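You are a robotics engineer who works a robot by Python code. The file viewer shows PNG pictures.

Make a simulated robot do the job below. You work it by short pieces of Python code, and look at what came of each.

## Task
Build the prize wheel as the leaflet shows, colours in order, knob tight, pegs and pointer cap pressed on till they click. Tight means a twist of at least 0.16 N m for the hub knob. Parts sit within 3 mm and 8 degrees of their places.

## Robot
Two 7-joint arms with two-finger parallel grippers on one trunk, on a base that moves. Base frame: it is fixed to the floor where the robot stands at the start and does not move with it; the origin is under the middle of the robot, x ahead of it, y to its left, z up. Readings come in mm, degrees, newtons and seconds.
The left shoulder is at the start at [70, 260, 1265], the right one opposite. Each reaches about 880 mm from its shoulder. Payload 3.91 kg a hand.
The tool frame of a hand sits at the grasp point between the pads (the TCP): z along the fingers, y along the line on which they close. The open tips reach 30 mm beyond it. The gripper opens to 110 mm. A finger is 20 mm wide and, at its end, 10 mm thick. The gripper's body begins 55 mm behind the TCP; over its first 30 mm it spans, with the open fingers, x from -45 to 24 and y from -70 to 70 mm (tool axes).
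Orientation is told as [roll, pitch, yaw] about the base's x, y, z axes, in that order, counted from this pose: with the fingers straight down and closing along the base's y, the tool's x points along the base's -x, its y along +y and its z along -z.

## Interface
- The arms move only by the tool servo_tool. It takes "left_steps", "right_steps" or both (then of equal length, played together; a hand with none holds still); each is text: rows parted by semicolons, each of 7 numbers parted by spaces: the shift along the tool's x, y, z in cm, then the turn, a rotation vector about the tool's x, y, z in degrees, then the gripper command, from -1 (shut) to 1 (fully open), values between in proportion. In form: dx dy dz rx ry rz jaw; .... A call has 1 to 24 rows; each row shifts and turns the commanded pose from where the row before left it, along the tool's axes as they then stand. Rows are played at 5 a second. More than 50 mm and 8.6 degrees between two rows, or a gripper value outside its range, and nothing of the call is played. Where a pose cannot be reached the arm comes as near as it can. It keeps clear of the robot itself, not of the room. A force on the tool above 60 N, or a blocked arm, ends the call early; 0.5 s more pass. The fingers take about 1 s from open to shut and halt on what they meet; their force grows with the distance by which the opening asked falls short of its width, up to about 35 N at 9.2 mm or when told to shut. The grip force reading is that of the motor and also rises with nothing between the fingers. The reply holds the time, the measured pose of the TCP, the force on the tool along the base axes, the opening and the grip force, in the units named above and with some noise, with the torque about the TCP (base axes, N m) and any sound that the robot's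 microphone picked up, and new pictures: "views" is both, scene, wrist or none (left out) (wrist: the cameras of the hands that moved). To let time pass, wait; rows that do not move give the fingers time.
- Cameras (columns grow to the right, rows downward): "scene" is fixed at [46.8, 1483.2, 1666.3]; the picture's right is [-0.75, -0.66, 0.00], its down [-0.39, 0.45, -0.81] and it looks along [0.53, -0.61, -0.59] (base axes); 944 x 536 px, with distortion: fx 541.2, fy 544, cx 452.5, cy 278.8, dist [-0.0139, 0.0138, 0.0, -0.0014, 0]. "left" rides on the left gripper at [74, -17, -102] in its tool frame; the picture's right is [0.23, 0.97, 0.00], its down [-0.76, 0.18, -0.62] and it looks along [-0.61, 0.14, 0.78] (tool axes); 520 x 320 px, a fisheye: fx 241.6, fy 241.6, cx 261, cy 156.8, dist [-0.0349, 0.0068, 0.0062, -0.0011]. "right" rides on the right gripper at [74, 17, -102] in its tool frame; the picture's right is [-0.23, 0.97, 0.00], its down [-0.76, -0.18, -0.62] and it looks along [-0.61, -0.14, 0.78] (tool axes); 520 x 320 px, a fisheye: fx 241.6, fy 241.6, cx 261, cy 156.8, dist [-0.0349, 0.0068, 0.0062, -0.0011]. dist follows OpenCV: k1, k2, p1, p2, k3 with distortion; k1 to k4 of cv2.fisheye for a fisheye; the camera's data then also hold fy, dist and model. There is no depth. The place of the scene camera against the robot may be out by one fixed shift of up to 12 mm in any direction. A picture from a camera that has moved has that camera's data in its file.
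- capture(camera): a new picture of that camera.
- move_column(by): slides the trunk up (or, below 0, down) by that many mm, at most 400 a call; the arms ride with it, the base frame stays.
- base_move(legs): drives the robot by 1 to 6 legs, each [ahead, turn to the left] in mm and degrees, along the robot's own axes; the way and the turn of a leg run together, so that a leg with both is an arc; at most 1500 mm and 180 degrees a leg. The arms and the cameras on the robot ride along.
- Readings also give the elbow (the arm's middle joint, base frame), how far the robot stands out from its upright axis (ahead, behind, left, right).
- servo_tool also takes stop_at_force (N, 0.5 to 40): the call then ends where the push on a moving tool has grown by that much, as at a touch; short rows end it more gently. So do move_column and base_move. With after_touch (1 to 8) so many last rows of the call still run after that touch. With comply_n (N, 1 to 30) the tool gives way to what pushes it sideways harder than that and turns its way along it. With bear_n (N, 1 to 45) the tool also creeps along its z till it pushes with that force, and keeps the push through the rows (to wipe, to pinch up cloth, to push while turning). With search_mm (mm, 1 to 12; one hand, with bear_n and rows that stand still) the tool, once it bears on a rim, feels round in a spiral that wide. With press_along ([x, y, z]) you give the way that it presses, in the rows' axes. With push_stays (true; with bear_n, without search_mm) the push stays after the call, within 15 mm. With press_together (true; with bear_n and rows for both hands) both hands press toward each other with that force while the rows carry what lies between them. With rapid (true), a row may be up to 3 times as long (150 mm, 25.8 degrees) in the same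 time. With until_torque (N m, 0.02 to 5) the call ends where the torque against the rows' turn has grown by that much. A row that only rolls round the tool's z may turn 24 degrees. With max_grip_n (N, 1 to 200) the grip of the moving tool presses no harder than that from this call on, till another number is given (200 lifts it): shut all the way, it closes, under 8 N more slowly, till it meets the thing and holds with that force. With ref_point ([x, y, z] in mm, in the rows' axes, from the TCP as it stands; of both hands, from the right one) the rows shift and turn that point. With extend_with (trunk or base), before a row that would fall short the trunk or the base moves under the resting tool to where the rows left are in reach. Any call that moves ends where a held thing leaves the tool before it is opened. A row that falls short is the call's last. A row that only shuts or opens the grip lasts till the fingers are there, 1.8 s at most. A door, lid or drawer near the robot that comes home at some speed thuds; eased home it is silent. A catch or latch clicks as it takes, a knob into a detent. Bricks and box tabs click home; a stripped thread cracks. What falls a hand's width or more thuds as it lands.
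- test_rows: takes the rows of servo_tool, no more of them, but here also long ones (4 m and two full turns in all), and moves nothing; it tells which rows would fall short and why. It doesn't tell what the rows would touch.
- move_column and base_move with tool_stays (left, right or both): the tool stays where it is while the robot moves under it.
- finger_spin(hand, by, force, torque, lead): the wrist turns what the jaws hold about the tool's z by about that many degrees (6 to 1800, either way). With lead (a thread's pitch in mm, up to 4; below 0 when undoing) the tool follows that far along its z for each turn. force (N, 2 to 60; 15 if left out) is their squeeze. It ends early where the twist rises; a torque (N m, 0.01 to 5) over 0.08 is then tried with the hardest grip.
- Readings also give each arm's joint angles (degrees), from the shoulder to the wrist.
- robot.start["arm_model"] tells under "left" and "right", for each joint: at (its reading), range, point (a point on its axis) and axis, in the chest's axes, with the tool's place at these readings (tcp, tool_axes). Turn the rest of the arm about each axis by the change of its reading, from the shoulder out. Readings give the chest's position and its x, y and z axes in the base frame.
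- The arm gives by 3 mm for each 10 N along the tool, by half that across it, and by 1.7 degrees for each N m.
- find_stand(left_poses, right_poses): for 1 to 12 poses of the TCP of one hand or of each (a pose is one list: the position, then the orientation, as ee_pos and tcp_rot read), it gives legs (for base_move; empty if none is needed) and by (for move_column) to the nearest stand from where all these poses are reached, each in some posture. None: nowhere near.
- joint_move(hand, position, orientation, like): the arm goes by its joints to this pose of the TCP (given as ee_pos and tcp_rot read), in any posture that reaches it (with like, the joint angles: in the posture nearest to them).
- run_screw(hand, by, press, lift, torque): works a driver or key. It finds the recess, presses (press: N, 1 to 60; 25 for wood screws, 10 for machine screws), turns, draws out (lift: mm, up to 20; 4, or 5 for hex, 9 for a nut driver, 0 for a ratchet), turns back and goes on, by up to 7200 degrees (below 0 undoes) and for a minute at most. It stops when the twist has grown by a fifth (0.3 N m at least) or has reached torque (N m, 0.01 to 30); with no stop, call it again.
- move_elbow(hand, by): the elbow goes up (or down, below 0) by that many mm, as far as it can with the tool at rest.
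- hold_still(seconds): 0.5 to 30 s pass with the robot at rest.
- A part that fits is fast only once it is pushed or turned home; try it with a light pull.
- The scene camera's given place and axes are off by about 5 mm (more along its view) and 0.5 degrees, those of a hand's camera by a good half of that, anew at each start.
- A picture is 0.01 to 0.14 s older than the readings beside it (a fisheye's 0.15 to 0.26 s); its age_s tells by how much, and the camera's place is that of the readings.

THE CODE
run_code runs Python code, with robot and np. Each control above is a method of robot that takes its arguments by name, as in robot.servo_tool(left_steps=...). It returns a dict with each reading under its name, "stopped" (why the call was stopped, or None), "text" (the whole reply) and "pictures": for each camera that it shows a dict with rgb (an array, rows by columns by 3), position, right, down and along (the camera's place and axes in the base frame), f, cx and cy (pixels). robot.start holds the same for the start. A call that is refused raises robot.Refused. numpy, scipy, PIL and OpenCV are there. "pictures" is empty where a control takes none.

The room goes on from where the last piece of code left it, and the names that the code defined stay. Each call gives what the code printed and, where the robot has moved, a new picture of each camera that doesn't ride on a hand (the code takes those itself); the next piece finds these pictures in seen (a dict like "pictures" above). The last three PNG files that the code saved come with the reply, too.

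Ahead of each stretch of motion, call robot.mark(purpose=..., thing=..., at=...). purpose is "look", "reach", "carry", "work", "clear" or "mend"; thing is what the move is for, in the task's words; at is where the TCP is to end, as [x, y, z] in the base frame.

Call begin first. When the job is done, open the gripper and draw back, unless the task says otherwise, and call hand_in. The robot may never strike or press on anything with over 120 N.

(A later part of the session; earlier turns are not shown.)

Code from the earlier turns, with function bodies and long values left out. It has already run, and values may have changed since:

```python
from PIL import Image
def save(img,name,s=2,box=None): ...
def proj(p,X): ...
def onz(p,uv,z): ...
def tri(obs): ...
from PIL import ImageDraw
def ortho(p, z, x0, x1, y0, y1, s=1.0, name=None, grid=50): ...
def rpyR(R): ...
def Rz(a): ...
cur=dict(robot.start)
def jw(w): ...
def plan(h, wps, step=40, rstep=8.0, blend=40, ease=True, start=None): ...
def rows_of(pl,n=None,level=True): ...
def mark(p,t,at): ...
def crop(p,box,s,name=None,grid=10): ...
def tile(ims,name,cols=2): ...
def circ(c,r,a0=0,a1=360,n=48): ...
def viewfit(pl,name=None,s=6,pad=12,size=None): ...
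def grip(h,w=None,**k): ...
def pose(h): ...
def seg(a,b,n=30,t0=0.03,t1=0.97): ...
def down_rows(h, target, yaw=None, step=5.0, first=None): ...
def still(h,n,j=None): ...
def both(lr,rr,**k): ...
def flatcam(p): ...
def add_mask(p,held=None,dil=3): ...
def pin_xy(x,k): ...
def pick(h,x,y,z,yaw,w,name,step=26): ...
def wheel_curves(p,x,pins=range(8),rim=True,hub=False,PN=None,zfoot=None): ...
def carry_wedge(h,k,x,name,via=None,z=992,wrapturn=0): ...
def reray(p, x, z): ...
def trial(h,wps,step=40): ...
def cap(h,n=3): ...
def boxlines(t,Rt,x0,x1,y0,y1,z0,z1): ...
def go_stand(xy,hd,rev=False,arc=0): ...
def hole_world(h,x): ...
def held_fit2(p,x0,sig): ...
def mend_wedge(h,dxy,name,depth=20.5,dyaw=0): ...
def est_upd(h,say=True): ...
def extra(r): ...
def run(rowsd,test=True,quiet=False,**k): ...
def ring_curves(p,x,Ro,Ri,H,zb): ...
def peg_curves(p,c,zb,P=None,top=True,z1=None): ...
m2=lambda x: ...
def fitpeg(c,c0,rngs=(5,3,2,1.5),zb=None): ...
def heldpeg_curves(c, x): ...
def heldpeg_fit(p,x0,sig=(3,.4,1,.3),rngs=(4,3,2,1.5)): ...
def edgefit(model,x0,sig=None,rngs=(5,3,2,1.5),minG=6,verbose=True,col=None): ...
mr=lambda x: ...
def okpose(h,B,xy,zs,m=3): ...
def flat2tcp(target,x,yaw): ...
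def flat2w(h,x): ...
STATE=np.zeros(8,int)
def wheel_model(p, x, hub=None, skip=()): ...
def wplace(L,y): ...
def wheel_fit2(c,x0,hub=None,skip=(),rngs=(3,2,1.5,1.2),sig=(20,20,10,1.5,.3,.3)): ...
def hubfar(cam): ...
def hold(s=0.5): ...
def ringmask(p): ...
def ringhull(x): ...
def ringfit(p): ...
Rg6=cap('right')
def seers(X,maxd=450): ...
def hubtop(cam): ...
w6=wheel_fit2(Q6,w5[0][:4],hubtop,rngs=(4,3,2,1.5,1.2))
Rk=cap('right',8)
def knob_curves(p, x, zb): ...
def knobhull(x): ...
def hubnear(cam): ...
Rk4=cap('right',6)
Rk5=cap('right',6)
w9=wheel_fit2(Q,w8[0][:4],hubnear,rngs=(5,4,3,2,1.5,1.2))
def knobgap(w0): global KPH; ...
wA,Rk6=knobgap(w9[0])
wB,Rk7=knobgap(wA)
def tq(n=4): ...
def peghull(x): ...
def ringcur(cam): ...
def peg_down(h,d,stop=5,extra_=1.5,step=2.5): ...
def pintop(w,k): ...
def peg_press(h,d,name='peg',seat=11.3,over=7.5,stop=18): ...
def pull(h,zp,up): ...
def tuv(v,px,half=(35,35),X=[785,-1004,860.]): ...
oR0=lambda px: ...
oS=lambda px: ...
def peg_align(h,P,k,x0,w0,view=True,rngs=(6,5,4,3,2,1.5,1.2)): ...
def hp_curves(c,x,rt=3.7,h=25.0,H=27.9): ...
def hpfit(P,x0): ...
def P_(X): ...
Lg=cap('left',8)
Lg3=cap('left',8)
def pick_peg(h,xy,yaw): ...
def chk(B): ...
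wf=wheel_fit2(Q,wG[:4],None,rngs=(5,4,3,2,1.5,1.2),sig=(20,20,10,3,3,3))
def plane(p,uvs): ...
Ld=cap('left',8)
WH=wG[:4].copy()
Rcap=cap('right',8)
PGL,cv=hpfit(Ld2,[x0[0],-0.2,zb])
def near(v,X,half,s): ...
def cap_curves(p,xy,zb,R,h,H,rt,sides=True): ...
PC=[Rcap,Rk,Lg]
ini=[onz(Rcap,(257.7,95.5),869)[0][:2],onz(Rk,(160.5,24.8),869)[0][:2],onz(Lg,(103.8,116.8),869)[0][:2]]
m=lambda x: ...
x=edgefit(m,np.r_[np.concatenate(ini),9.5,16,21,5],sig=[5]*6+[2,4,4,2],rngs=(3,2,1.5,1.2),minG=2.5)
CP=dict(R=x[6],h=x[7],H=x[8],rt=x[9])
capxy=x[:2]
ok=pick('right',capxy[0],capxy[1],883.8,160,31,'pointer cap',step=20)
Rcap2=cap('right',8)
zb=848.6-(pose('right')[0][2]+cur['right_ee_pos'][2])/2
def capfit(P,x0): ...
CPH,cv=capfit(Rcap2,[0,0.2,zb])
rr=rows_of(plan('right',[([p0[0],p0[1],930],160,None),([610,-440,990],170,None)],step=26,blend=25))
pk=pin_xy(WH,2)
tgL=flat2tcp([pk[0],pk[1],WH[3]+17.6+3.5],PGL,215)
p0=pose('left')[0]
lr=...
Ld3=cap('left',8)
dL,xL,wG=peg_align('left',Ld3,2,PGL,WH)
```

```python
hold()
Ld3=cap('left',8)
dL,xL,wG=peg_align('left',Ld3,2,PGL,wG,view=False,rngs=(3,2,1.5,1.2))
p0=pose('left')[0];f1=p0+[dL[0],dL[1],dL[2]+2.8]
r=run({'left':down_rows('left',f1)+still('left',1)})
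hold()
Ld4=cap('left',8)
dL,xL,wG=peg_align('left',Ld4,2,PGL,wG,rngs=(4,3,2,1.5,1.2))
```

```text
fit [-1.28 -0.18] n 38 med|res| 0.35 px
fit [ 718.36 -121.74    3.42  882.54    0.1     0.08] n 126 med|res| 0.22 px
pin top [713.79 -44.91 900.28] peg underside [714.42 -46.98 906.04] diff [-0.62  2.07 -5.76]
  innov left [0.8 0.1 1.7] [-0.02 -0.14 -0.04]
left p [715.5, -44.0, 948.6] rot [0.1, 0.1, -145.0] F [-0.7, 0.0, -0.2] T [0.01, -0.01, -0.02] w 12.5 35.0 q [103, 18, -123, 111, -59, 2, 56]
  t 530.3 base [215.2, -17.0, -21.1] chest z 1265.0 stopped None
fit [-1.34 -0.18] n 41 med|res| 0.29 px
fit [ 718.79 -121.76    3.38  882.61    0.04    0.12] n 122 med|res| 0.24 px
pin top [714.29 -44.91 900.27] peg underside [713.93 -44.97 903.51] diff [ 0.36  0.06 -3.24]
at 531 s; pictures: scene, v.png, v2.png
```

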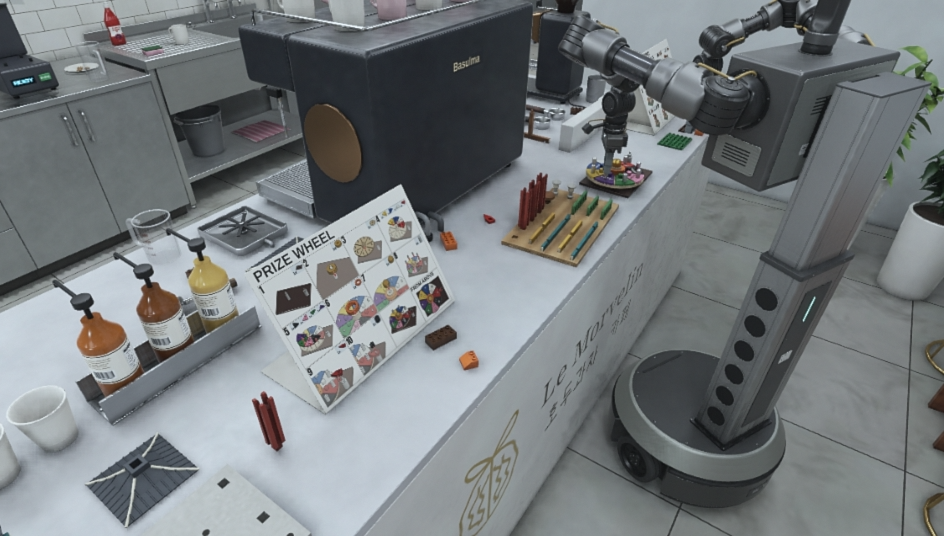

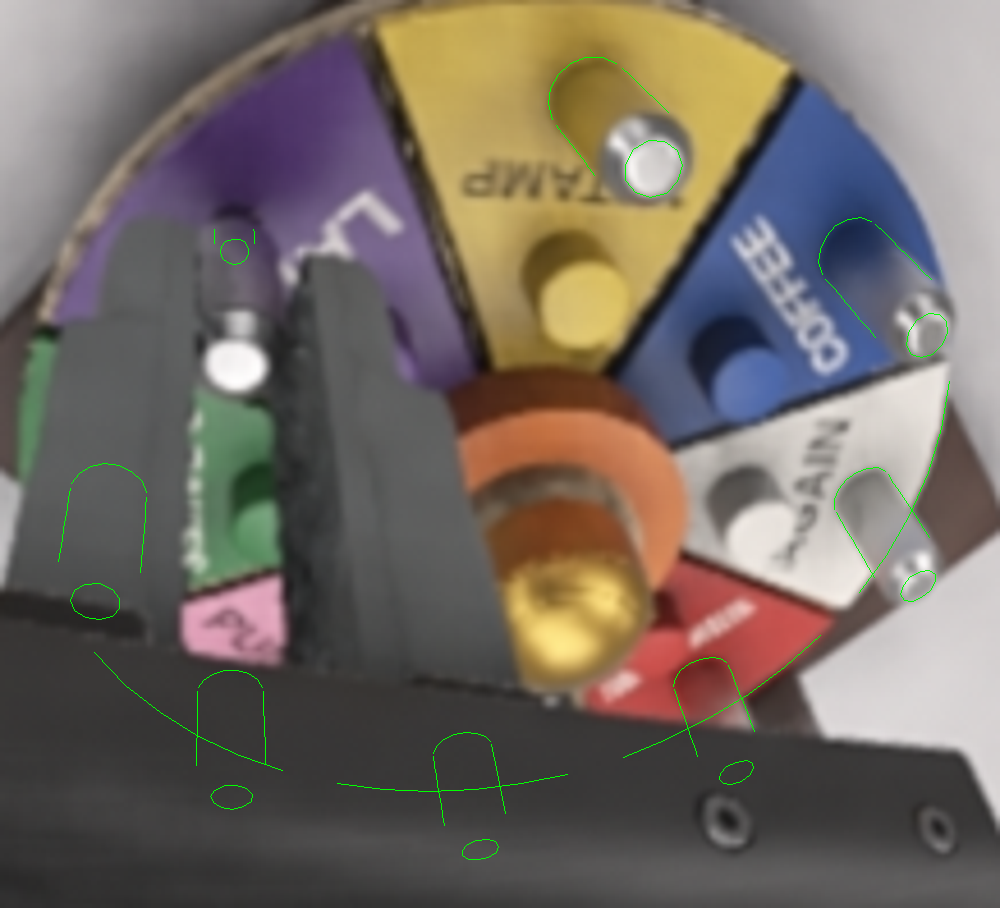

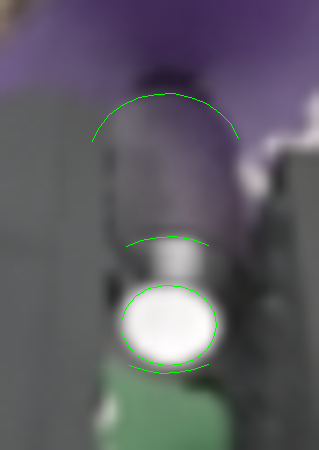

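```python
wcap=wheel_fit2(add_mask(dict(Rcap)),[718.3,-122.5,3.2,883.5],None,rngs=(5,4,3,2,1.5))[0]
VP=[(Rg6,w6[0]),(Rcap,wcap),(Rk6,wA),(Rk5,w9[0])]
# pin-top points read from the pictures
ptop=[(Rg6,w6[0],(436.3,29.3)),(Rcap,wcap,(84.2,135.2))]
obs=[]
for P,w_,uv in ptop:
    q=dict(P);q['position']=P['position']-[w_[0],w_[1],w_[3]];obs.append((q,uv))
print(tri(obs))
obs=[]
for P,w_,uv in [(Rg6,w6[0],(418.0,23.0)),(Rcap,wcap,(96.3,121.6))]:
    q=dict(P);q['position']=P['position']-[w_[0],w_[1],w_[3]];obs.append((q,uv))
print(tri(obs))
tile([near(Rk6,[729,-245,905],25,12),near(Rk7,[729,-245,905],25,12),near(Lg3,[729,-245,905],25,12),near(Rk4,[729,-245,905],25,12)],'v.png',2)
```

```text
fit [ 716.93 -121.1     3.55  881.24   -0.14    0.19] n 233 med|res| 0.21 px
(array([  11.53, -121.35,   33.61]), [0.150162557975219, 0.1501625579752377])
(array([  11.47, -121.26,   14.32]), [0.24422959540260272, 0.24422959540258407])
at 531 s; pictures: v.png
```

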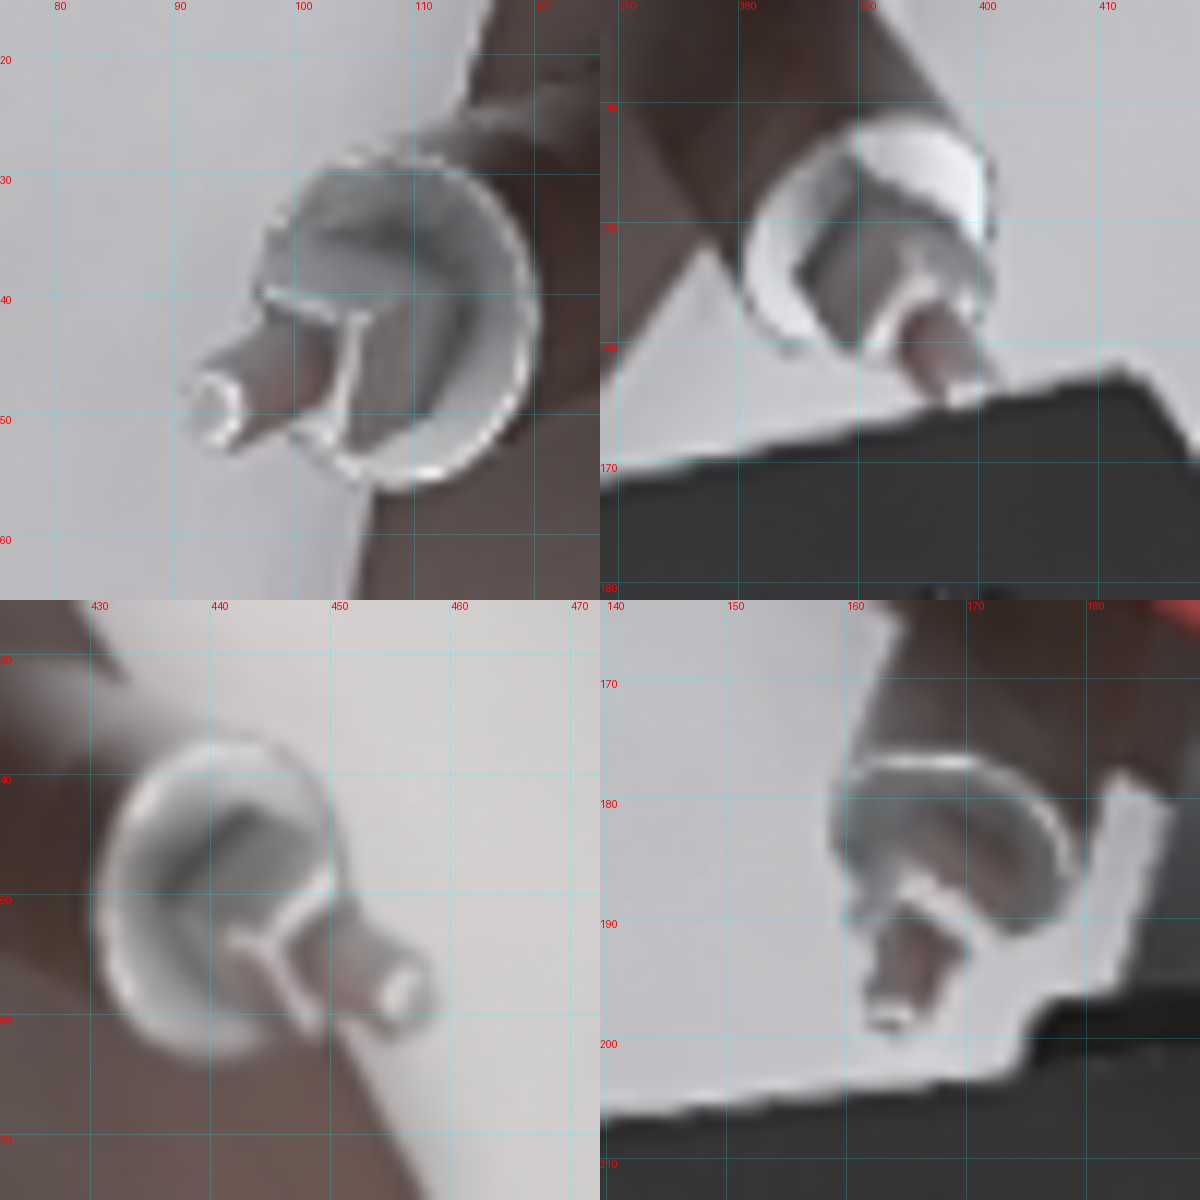

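```python
d=np.array([0.3,0.05,dL[2]])
zp,snap,r=peg_press('left',d)
assert snap and not r['stopped']
pull('left',zp,10.0)
assert cur['left_mean force'][2]<-0.9
STATE[2]=1
hold()
Ld5=cap('left',8)
wf=wheel_fit2(add_mask(dict(Ld5),peghull(PGL)),wG[:4],None,skip=(2,),rngs=(5,4,3,2,1.5,1.2),sig=(20,20,10,3,2,2));viewfit(wf[1],'v.png',size=900)
print(pintop(wf[0],2)-flat2w('left',PGL),pose('left')[0],cur['left_ee_pos'])
```

```text
> heard: snap
  innov left [-0.7 -1.2  0. ] [-0.19 -0.25 -0.03]
left p [714.5, -45.2, 931.4] rot [0.3, 0.1, -145.0] F [1.4, 1.0, 2.1] T [0.0, -0.02, -0.04] w 12.5 35.1 q [101, 18, -123, 110, -58, 0, 55]
  t 534.5 base [215.2, -17.0, -21.1] chest z 1264.8 stopped stopped in row 15 (left hand): the force on the tool changed by as much as was asked; the commanded pose now lies on the row's line, as far along as the tool got
on by 14.0 of 11.3 SNAP
Traceback (most recent call last):
  File "code174", line 3, in <module>
    assert snap and not r['stopped']
           ^^^^^^^^^^^^^^^^^^^^^^^^^
AssertionError
at 535 s; pictures: scene
```

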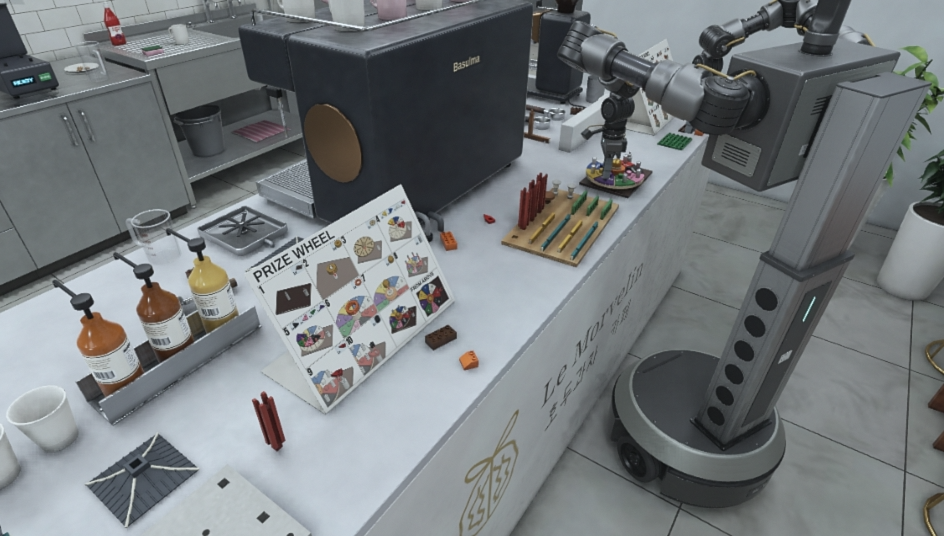

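```python
pull('left',zp,6.0)
STATE[2]=1
hold()
Ld5=cap('left',8)
wf=wheel_fit2(add_mask(dict(Ld5),peghull(PGL)),wG[:4],None,skip=(2,),rngs=(5,4,3,2,1.5,1.2),sig=(20,20,10,3,2,2));viewfit(wf[1],'v.png',size=900)
print(pintop(wf[0],2)-flat2w('left',PGL),pose('left')[0],cur['left_ee_pos'])
```

```text
innov left [ 0.1 -0.1 -0.3] [-0.2  -0.12 -0.12]
pull: on by 8.3 mean force [-0.17, 0.48, -2.47] None
fit [ 718.87 -121.69    3.45  884.94    1.59    0.64] n 119 med|res| 0.21 px
[ 0.35  0.01 11.39] [714.96 -44.45 937.1 ] [715.1, -44.5, 937.1]
at 536 s; pictures: scene, v.png
```

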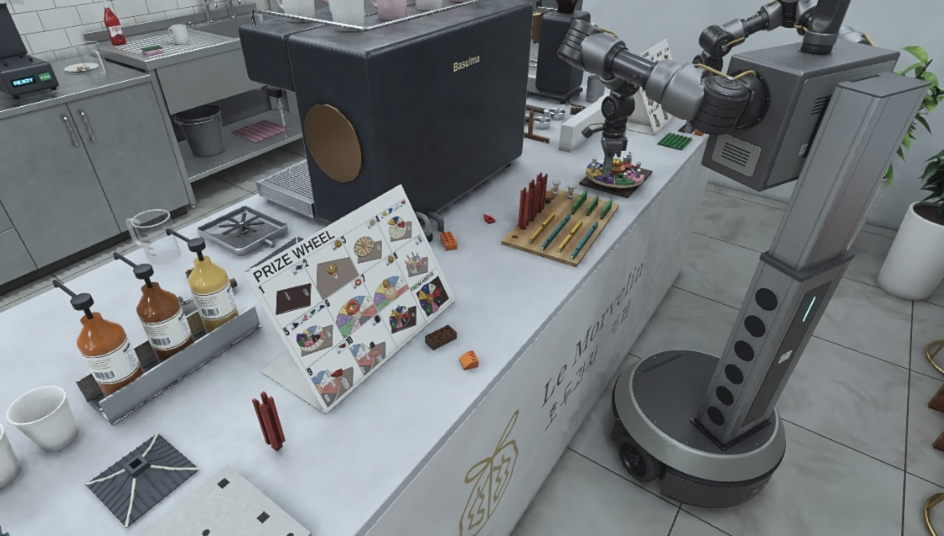

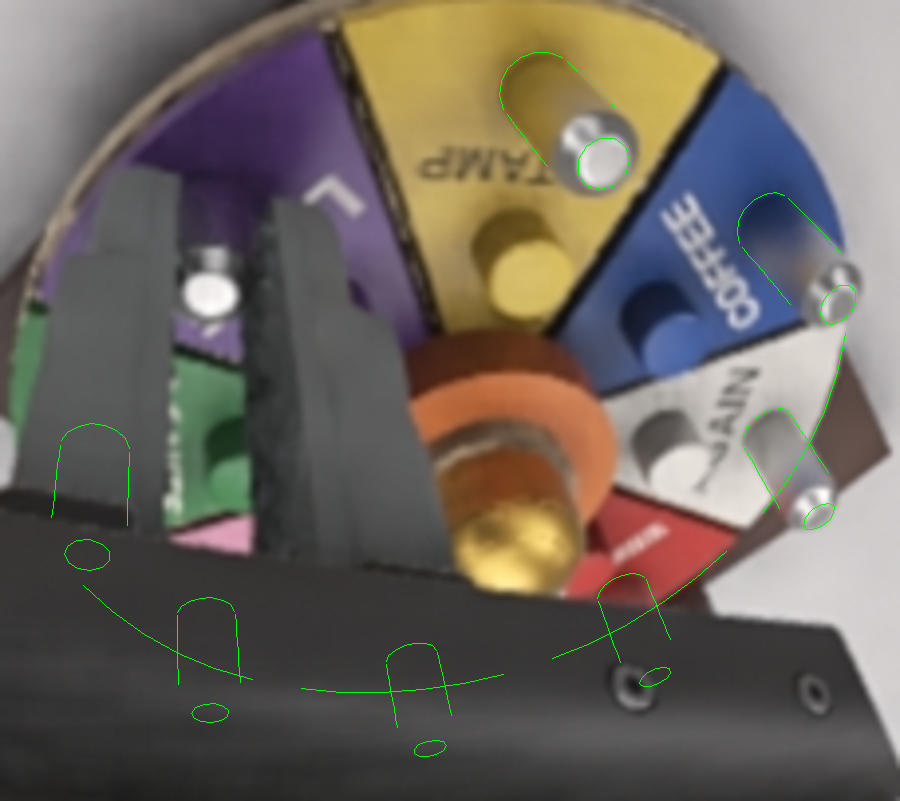

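```python
p0=pose('left')[0];tg=p0+[-2.6,-0.2,-3.8]
mark('work','wheel',tg)
r=run({'left':rows_of(plan('left',[(tg,217,None)],step=1.6,ease=False))+still('left',2)})
hold()
Ld6=cap('left',8)
wf=wheel_fit2(add_mask(dict(Ld6),peghull(PGL)),[718.8,-121.7,5.3,883],None,skip=(2,),rngs=(5,4,3,2,1.5,1.2),sig=(20,20,10,3,2,2));viewfit(wf[1],'v.png',size=900)
print(cur['left_mean force'])
# the pointer, from the picture taken over the last peg
im=ortho(Ld,857,838,938,300,400,s=8,name='v2.png',grid=10)
```

```text
innov left [0.6 0.8 0.1] [-0.06 -0.42 -0.3 ]
left p [713.0, -43.8, 933.4] rot [0.3, 0.3, -143.3] F [0.4, -0.2, 1.0] T [-0.01, -0.03, 0.01] w 12.5 34.6 q [101, 18, -123, 110, -59, 0, 57]
  t 537.2 base [215.2, -17.0, -21.1] chest z 1265.1 stopped None
fit [ 718.25 -121.88    4.89  883.74   -0.15    0.93] n 111 med|res| 0.22 px
[0.62, 0.19, 1.08]
at 538 s; pictures: scene, v.png, v2.png
```

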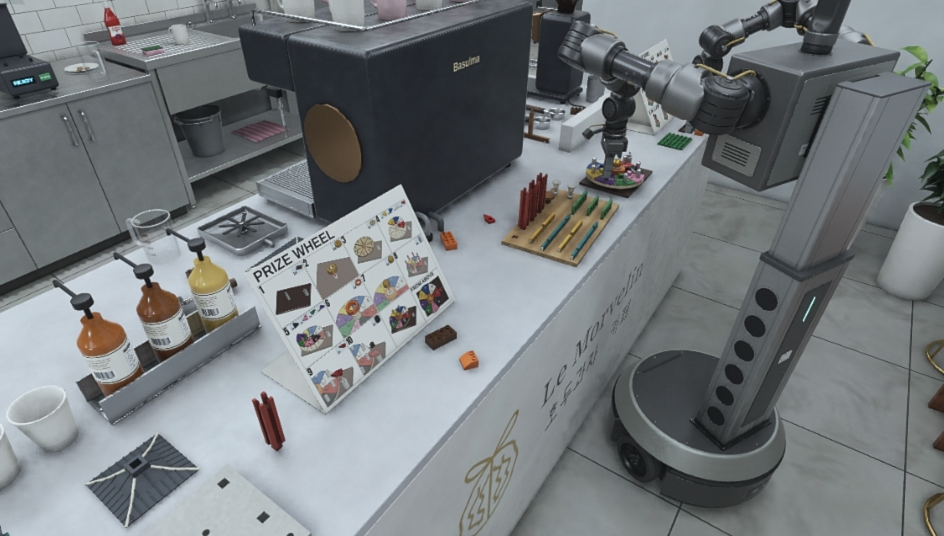

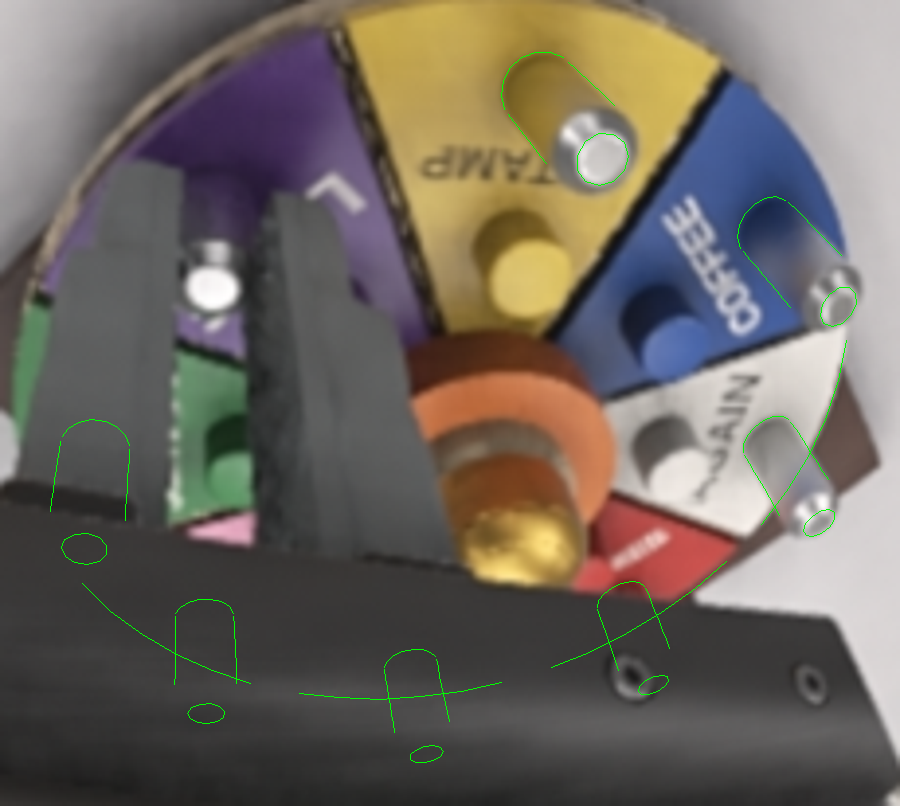

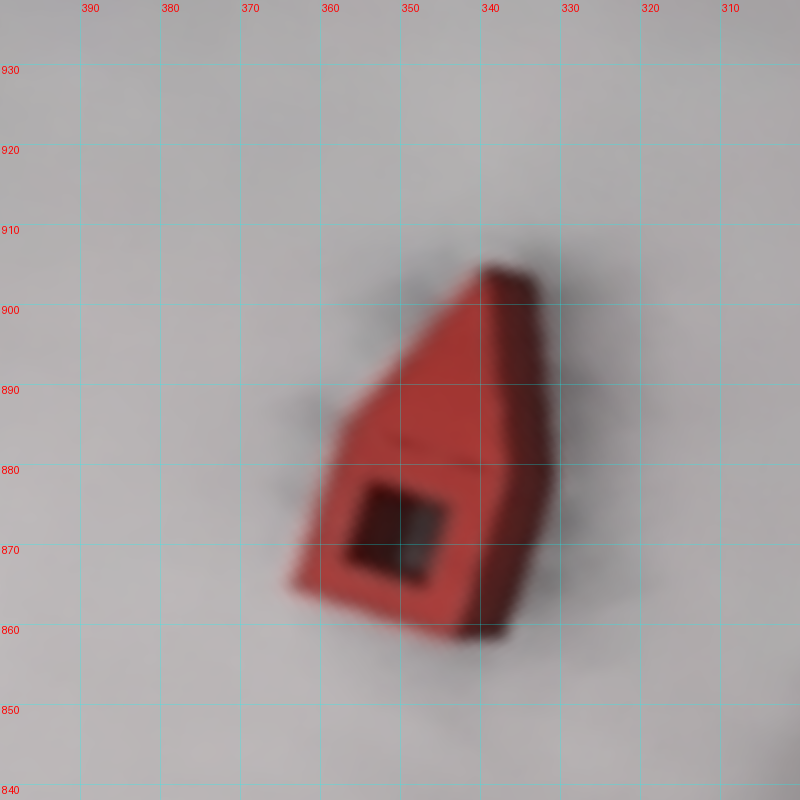

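```python
WH=np.array([718.4,-121.8,5.0,882.8])
mark('clear','peg',[713,-44,985])
grip('left',19,quiet=True)
p0=pose('left')[0]
wps=[([p0[0],p0[1],975],217,jw(19)),([p0[0]+30,p0[1]+30,1005],212,jw(24)),([862,170,1000],180,jw(34)),([867,340,992],163,jw(38)),([869,350.5,935],162,jw(38))]
rows=rows_of(plan('left',wps,step=38,blend=30));print(len(rows))
mark('reach','pointer',[869,350.5,935])
r=run({'left':rows+still('left',1,jw(38))})
hold()
Lt=cap('left',8);save(Lt['rgb'],'v.png',s=2)
im=ortho(Lt,857,838,938,300,400,s=8,name='v2.png',grid=10)
```

```text
innov left [-0.   0.7 -0.1] [-0.05 -0.34  0.26]
15
  innov left [ 1.4 -0.1  0.3] [-0.19  0.06 -0.1 ]
left p [870.4, 350.4, 935.3] rot [0.2, 0.0, 161.9] F [-0.7, -0.5, -0.5] T [0.0, 0.0, -0.01] w 37.6 0.1 q [103, 64, -126, 82, -66, 9, -69]
  t 542.2 base [215.2, -17.0, -21.1] chest z 1265.0 stopped None
at 543 s; pictures: scene, v.png, v2.png
```

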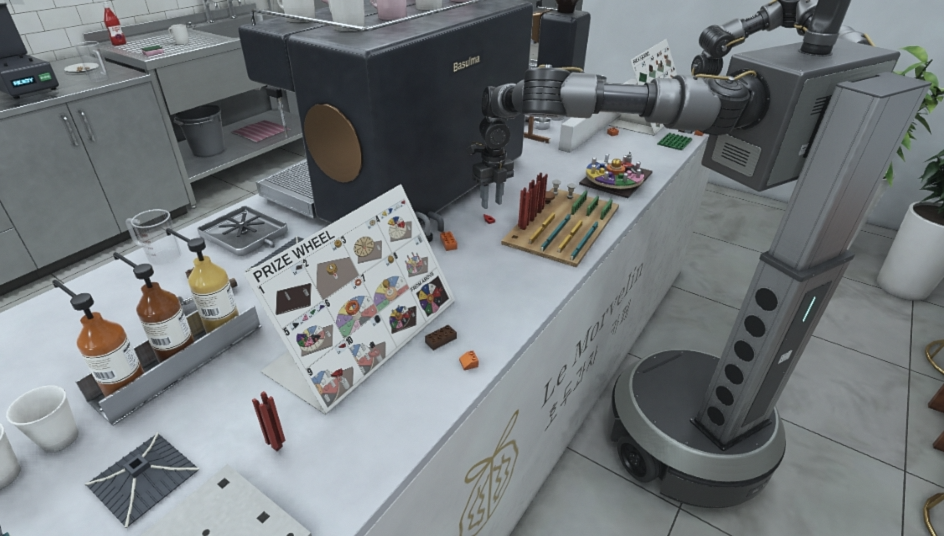

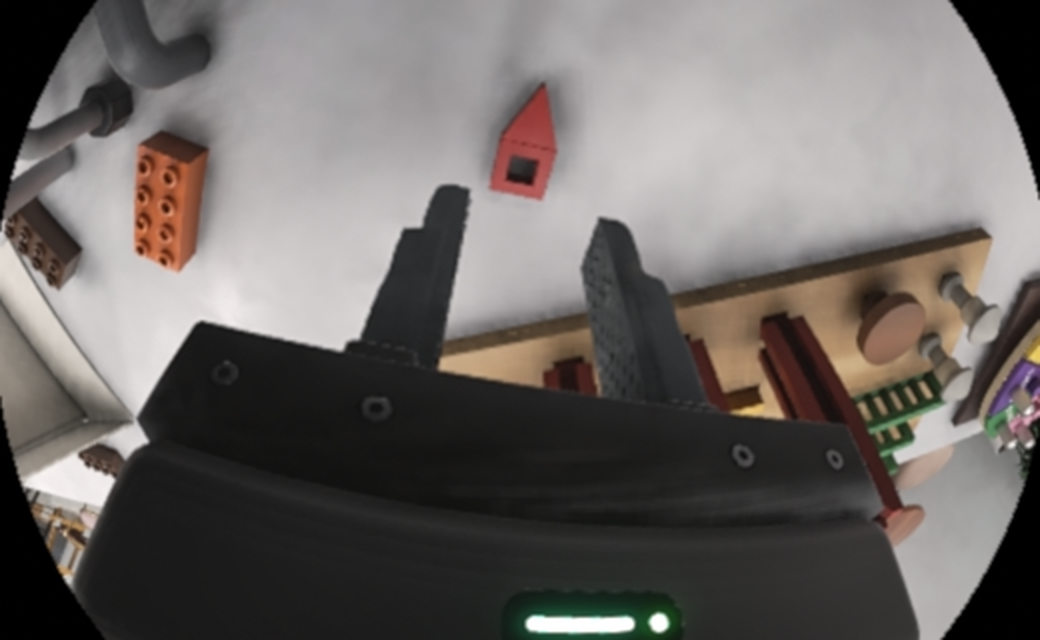

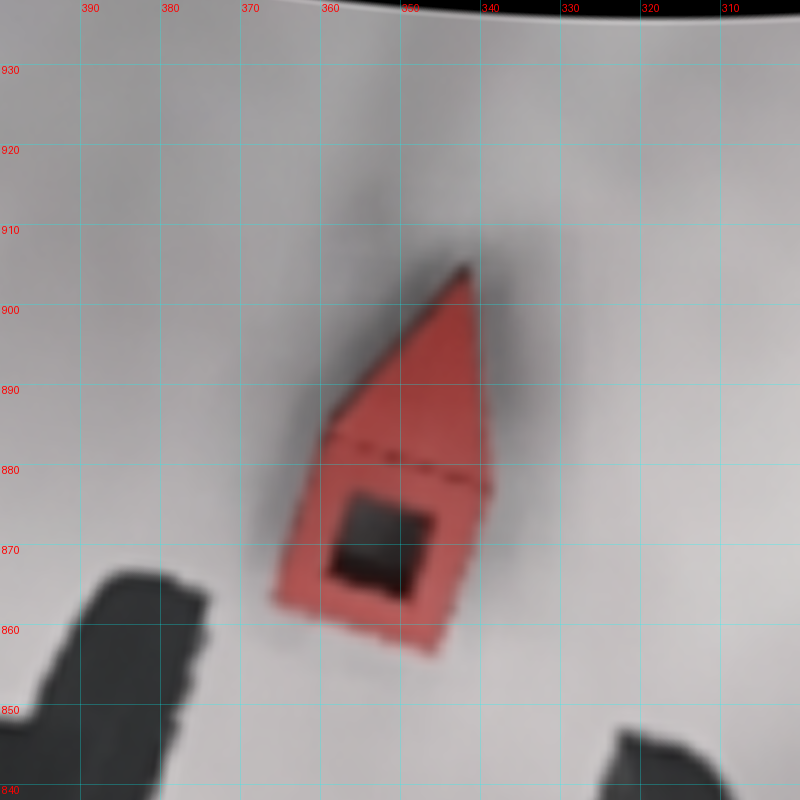

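```python
def ptr_curves(p,pose3,zb,a,b,L,T,hole=True):
    x,y,an=pose3;R_=Rz(an);W=lambda u,v,z:R_@np.array([u,v,0.])+[x,y,zb+z]
    V=[(-a,-a),(a,-a),(L,0),(a,a),(-a,a)];out=[];cam=Rz(-an)@(p['position']-[x,y,zb])
    for i in range(5):
        A,B_=np.array(V[i]),np.array(V[(i+1)%5]);n=np.array([B_[1]-A[1],A[0]-B_[0]]);n=n/np.linalg.norm(n)
        vis=(cam[:2]-A)@n/cam[2]
        k=10 if i in(1,2) else 8
        if vis>0.3: out+=[seg(W(*A,0),W(*B_,0),k,.12,.88),seg(W(*A,T),W(*B_,T),k,.12,.88)]
        elif vis<0.02: out+=[seg(W(*A,T),W(*B_,T),k,.12,.88)]
        else: out+=[seg(W(*A,0),W(*B_,0),k,.12,.88)]
    if hole:
        H=[(-b,-b),(b,-b),(b,b),(-b,b)]
        out+=[seg(W(*H[i],T),W(*H[(i+1)%4],T),6,.2,.8) for i in range(4)]
    return [(p,L_) for L_ in out]
for P in (Lt,Ld): P.pop('mask',None)
m=lambda x:ptr_curves(Lt,x[0:3],848.3,*x[6:10])+ptr_curves(Ld,x[3:6],848.3,*x[6:10])
x=edgefit(m,[869.8,352.4,-18,871,350.5,-18,11,5.3,35,8.7],sig=[5]*6+[1,1,3,3],rngs=(3,2,1.5,1.2),minG=4)
viewfit(m(x),'v.png',size=600);PT=x[6:10].copy();ptr0=x[:3].copy()
```

```text
fit [869.98 352.37 -18.31 871.25 349.81 -18.24  11.01   5.65  35.98   9.45] n 154 med|res| 0.10 px
at 543 s; pictures: v.png
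```

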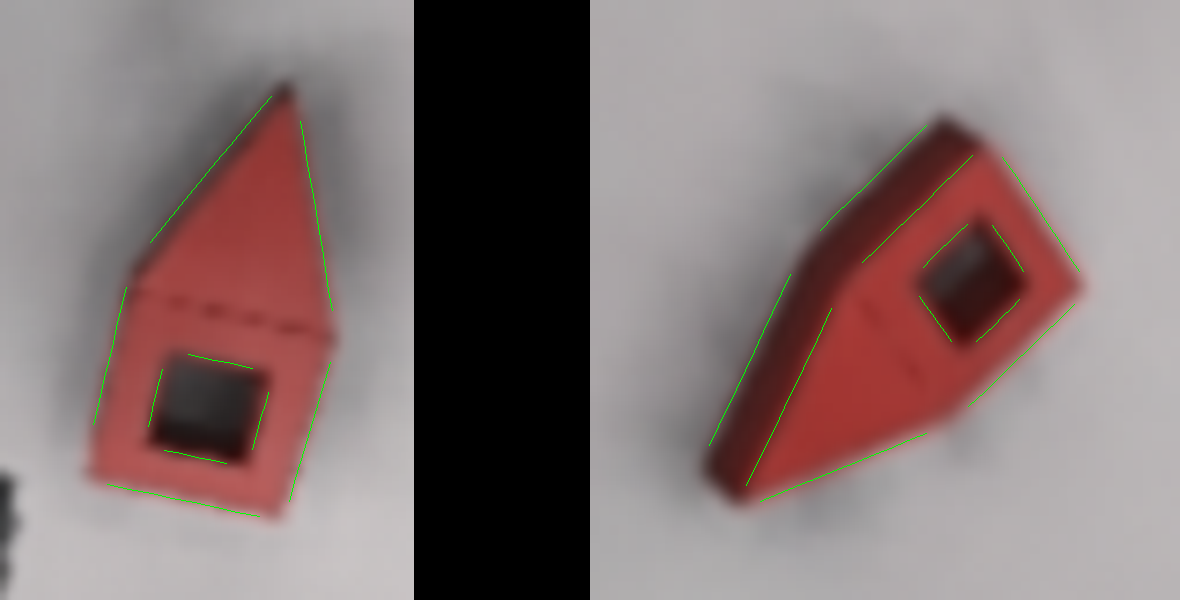

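```python
ok=pick('left',ptr0[0],ptr0[1],882.5,180+ptr0[2],33,'pointer',step=17)
hold()
Lt2=cap('left',8)
zb=848.5-(pose('left')[0][2]+cur['left_ee_pos'][2])/2
def ptrfit(P,x0):
    q=add_mask(dict(P),dil=0);c=flatcam(q)
    m=lambda x:ptr_curves(c,x,x0[3],*PT)
    x=edgefit(m,x0[:3],sig=(2,.6,2),rngs=(3,2,1.5,1.2),minG=4);return np.r_[x,x0[3]],m(x)
PTH,cv=ptrfit(Lt2,[0,-.2,0,zb]);viewfit(cv,'v.png',size=700);print(PTH,ok)
```

```text
innov left [-0.1 -0.7 -2.2] [-0.16  0.16  0.21]
  before closing F [-0.4, 0.3, -1.0] p [869.9, 351.7, 880.3]
  innov left [ 0.1 -0.5 -1.9] [-0.12  0.12  0.16]
left p [870.1, 351.7, 880.1] rot [0.2, -0.1, 161.9] F [0.3, 0.2, -0.9] T [-0.04, 0.0, 0.01] w 21.0 34.5 q [92, 63, -122, 78, -61, 7, -70]
  t 544.7 base [215.2, -17.0, -21.1] chest z 1265.4 stopped None
fit [ 1.04 -0.34 -0.06] n 48 med|res| 0.22 px
[  1.04  -0.34  -0.06 -32.32] True
at 545 s; pictures: scene, v.png
```

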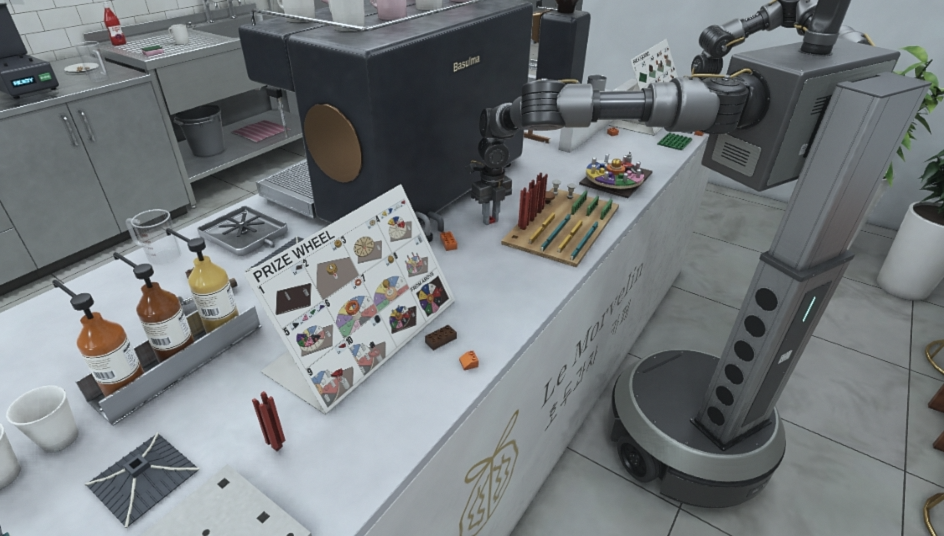

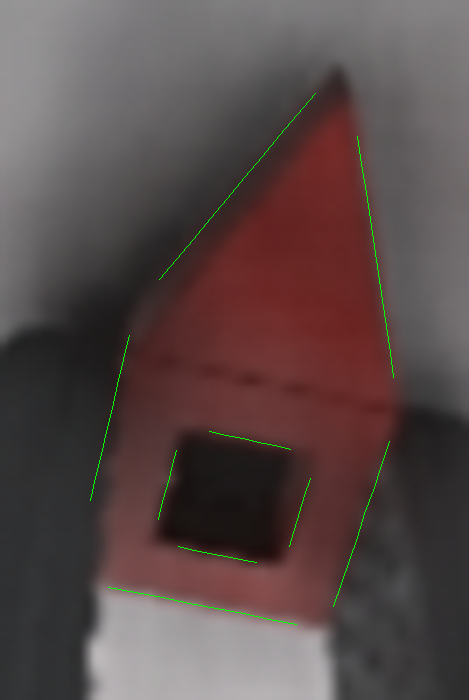

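```python
PO=np.array([11.5,-121.3])
PTH[3]=-32.8;PTH[0]=0.75
tgL=flat2tcp([*(WH[:2]+PO),WH[3]+33.6+5],[PTH[0],PTH[1],PTH[3]],275.4);print(tgL)
p0=pose('left')[0]
wps=[([p0[0],p0[1],945],162,None),([864,320,1000],165,None),([858,165,1002],195,None),([tgL[0]+6,tgL[1]+12,1000],273,None),(tgL,275.4,None)]
rows=rows_of(plan('left',wps,step=38,blend=30));print(len(rows))
mark('carry','pointer',tgL)
r=run({'left':rows+still('left',2)})
hold()
Lt3=cap('left',8);save(Lt3['rgb'],'v3.png',s=2)
PT3,cv=ptrfit(Lt3,PTH);viewfit(cv,'v2.png',size=600)
def ptrhull(x): return [np.array([Rz(x[2])@np.array([u,v,z])+[x[0],x[1],x[3]] for u,v in [(-11,-11),(11,-11),(36,0),(11,11),(-11,11)] for z in (0,9.5)])]
wf=wheel_fit2(add_mask(dict(Lt3),ptrhull(PT3)),WH,None,rngs=(5,4,3,2,1.5,1.2));viewfit(wf[1],'v.png',size=1000)
print('post',wf[0][:2]+PO,wf[0][3]+33.6,'hole',flat2w('left',[PT3[0],PT3[1],PT3[3]]))
```

```text
[ 729.63 -243.88  954.2 ]
21
  innov left [-1.8 -0.6 -1.1] [-0.19 -0.12 -0.2 ]
left p [727.8, -244.5, 953.1] rot [0.1, -0.2, -84.8] F [-0.2, 0.1, 0.4] T [0.02, 0.0, -0.03] w 20.9 35.2 q [96, -10, -114, 66, -69, 16, 104]
  t 549.9 base [215.2, -17.0, -21.1] chest z 1263.5 stopped None
fit [ 0.87 -0.29 -0.35] n 51 med|res| 0.26 px
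fit [ 718.89 -121.09    5.02  883.62   -0.01   -0.01] n 67 med|res| 0.20 px
post [ 730.39 -242.39] 917.2210083837953 hole [ 728.91 -243.4   920.81]
at 550 s; pictures: scene, v3.png, v2.png, v.png
```

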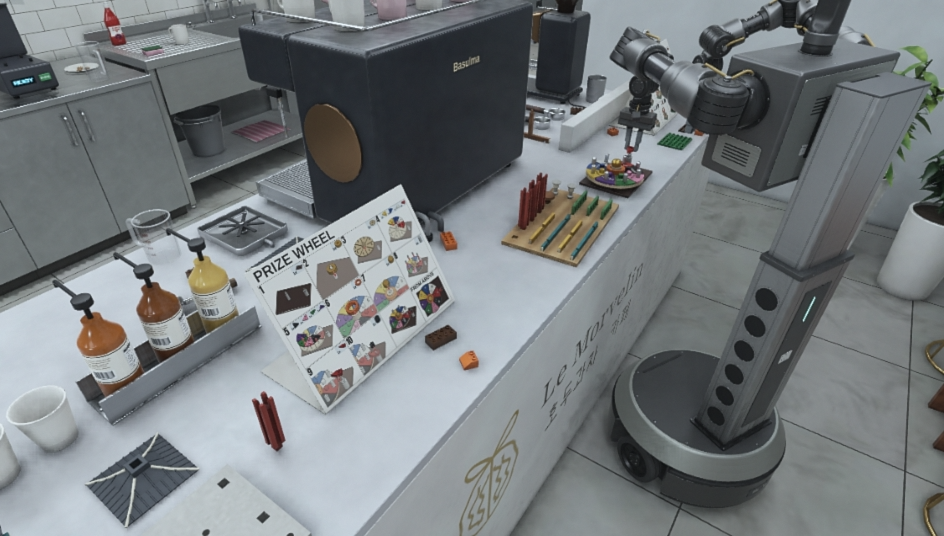

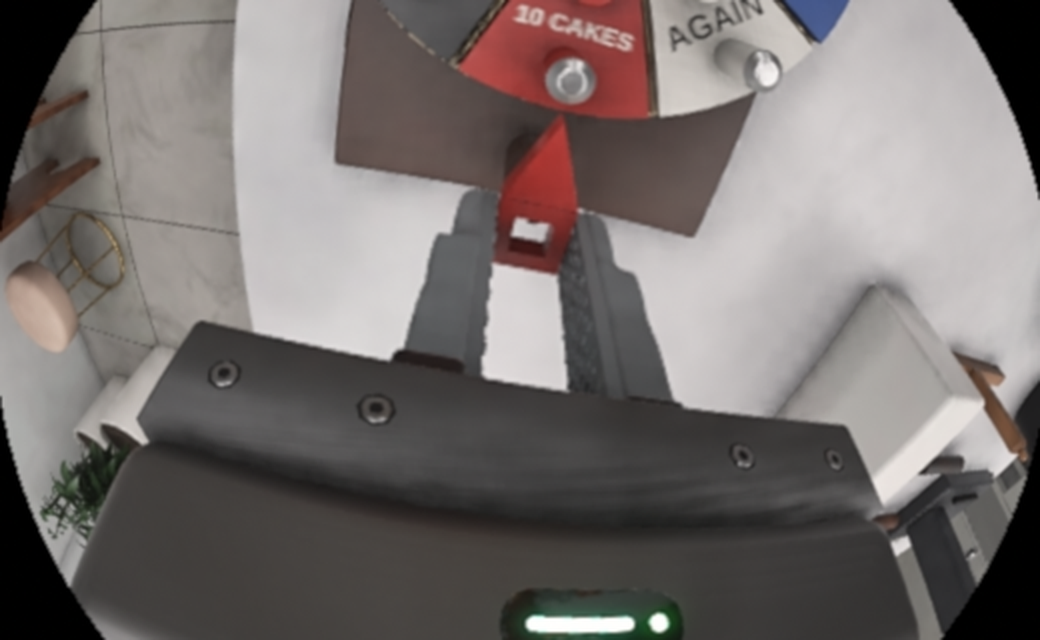

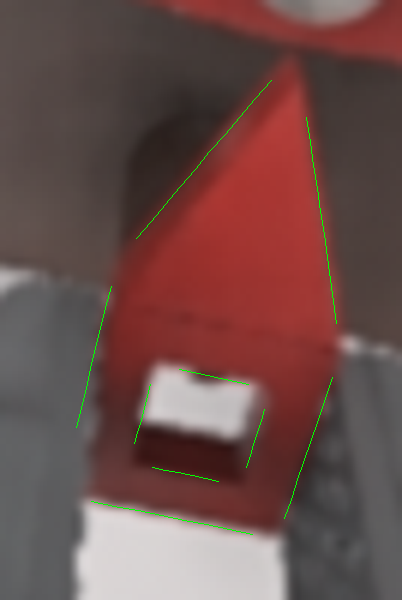

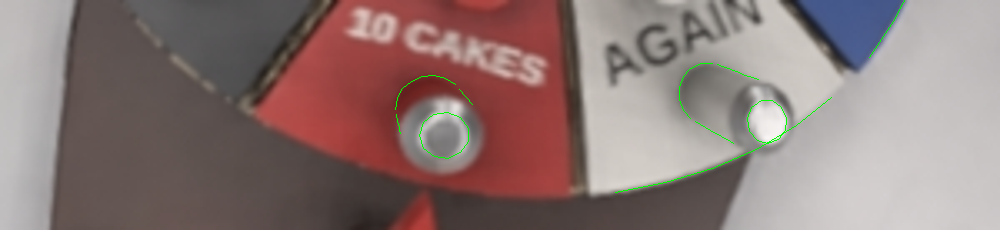

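```python
hole=flat2w('left',[PT3[0],PT3[1],PT3[3]]);d=np.r_[wf[0][:2]+PO,wf[0][3]+33.6]-hole
d[1]-=0.3
print(d,'tip to peg',np.linalg.norm(pin_xy(wf[0],6)-(hole[:2]+d[:2]))-36-7.03, 'pointer yaw',rpyR(pose('left')[1])[2]+180+PT3[2])
p0,R0=pose('left');f1=p0+[d[0],d[1],-1];tg=np.r_[f1[:2],p0[2]+d[2]-6.5]
mark('carry','pointer',tg-[0,0,12.8])
r=run({'left':down_rows('left',tg,yaw=275.6,first=f1,step=2.5)+still('left',2)},stop_at_force=3)
hold()
Lt4=cap('left',10)
PT4,cv=ptrfit(Lt4,PT3);viewfit(cv,'v2.png',size=800)
crop(Lt4,(245,95,285,140),20,'v.png',grid=5)
```

```text
[ 1.49  0.71 -3.59] tip to peg 2.117304354673096 pointer yaw 94.93338017532878
  innov left [-0.9  0.3  0. ] [-0.3  -0.03  0.  ]
left p [729.2, -243.2, 946.2] rot [0.0, -0.3, -84.4] F [-0.1, -2.1, -1.1] T [-0.03, 0.02, 0.0] w 20.9 34.7 q [95, -10, -114, 66, -68, 15, 104]
  t 552.0 base [215.2, -17.0, -21.1] chest z 1263.5 stopped stopped in row 5 (left hand): the force on the tool changed by as much as was asked; the commanded pose now lies on the row's line, as far along as the tool got
fit [ 0.9  -0.35 -0.23] n 50 med|res| 0.23 px
at 553 s; pictures: scene, v2.png, v.png
```

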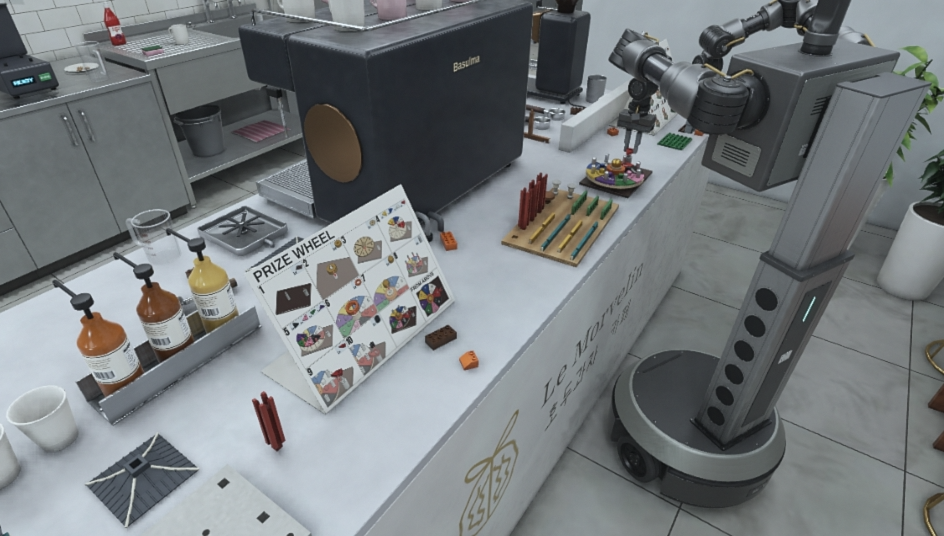

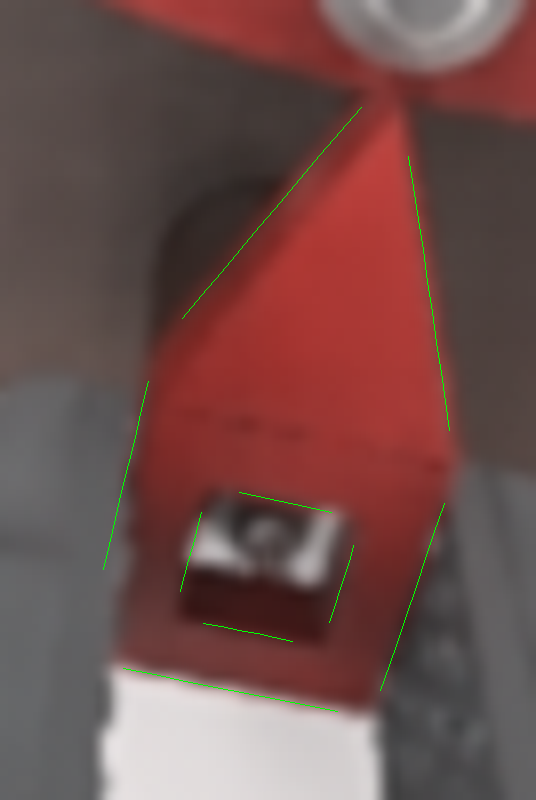

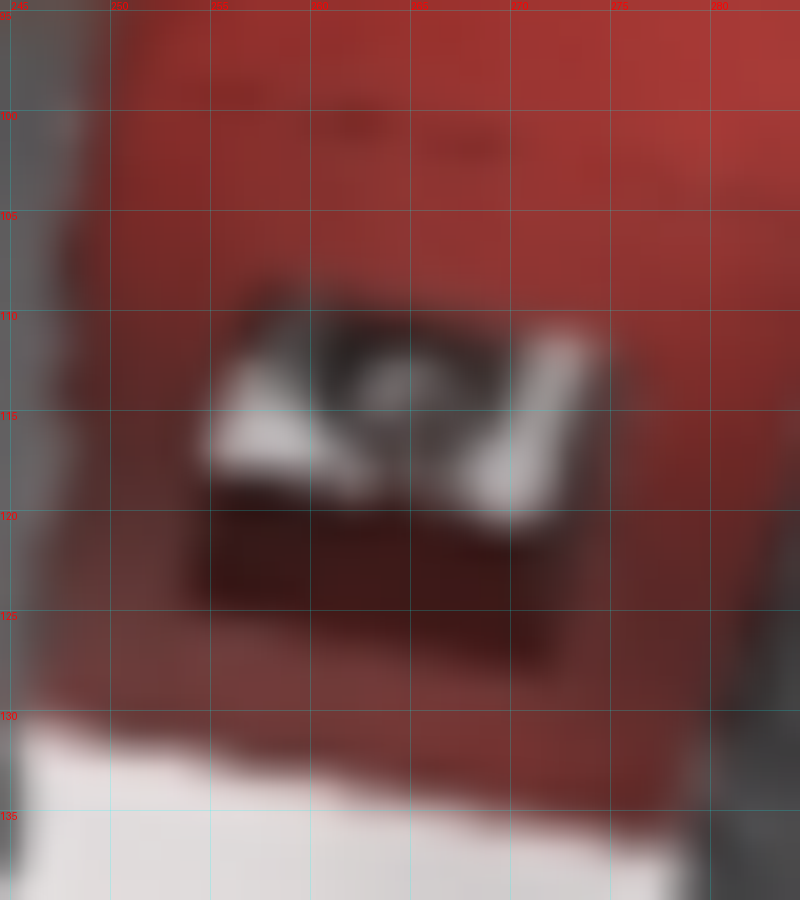

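```python
print(cur['left_mean force'],cur['left_contact_force'],cur['left_ft_torque'])
wf4=wheel_fit2(add_mask(dict(Lt4),ptrhull(PT4)),wf[0][:4],None,rngs=(4,3,2,1.5,1.2))
hole=flat2w('left',[PT4[0],PT4[1],PT4[3]]);print('hole',hole,'post by wheel',wf4[0][:2]+PO,wf4[0][3]+33.6)
for z in (916,917.2,918.5): print(z,onz(Lt4,(264.8,114.0),z)[0]-hole)
print('peg centre from hole',pin_xy(wf4[0],6)-hole[:2])
crop(Lt4,(255,20,315,80),14,'v.png',grid=5)
im=Image.open('v.png');d_=ImageDraw.Draw(im)
c=flatcam(Lt4)
for z in (0,9.45):
    u=proj(c,np.array([Rz(PT4[2])@np.array([36,0,z])+[PT4[0],PT4[1],PT4[3]]]))[0];x_,y_=(u[0]-255+.5)*14,(u[1]-20+.5)*14;d_.ellipse([x_-4,y_-4,x_+4,y_+4],outline=(0,255,0))
pk=pin_xy(wf4[0],6)
for z in (hole[2],):
    U=proj(Lt4,circ([*pk,z],7.03,0,360,40));d_.line([((u[0]-255+.5)*14,(u[1]-20+.5)*14) for u in U],fill=(0,255,0))
im.save('v.png')
```

```text
[0.25, -1.84, -0.34] [0.2, -1.6, -0.6] [-0.05, 0.02, -0.04]
fit [ 719.1  -122.2     5.02  883.43    0.02   -0.01] n 70 med|res| 0.24 px
hole [ 729.94 -242.49  913.4 ] post by wheel [ 730.6 -243.5] 917.0253954108265
916 [ 0.3  -0.67  2.6 ]
917.2 [ 0.07 -0.05  3.8 ]
918.5 [-0.19  0.62  5.1 ]
peg centre from hole [-4.1  43.59]
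at 553 s; pictures: v.png
```

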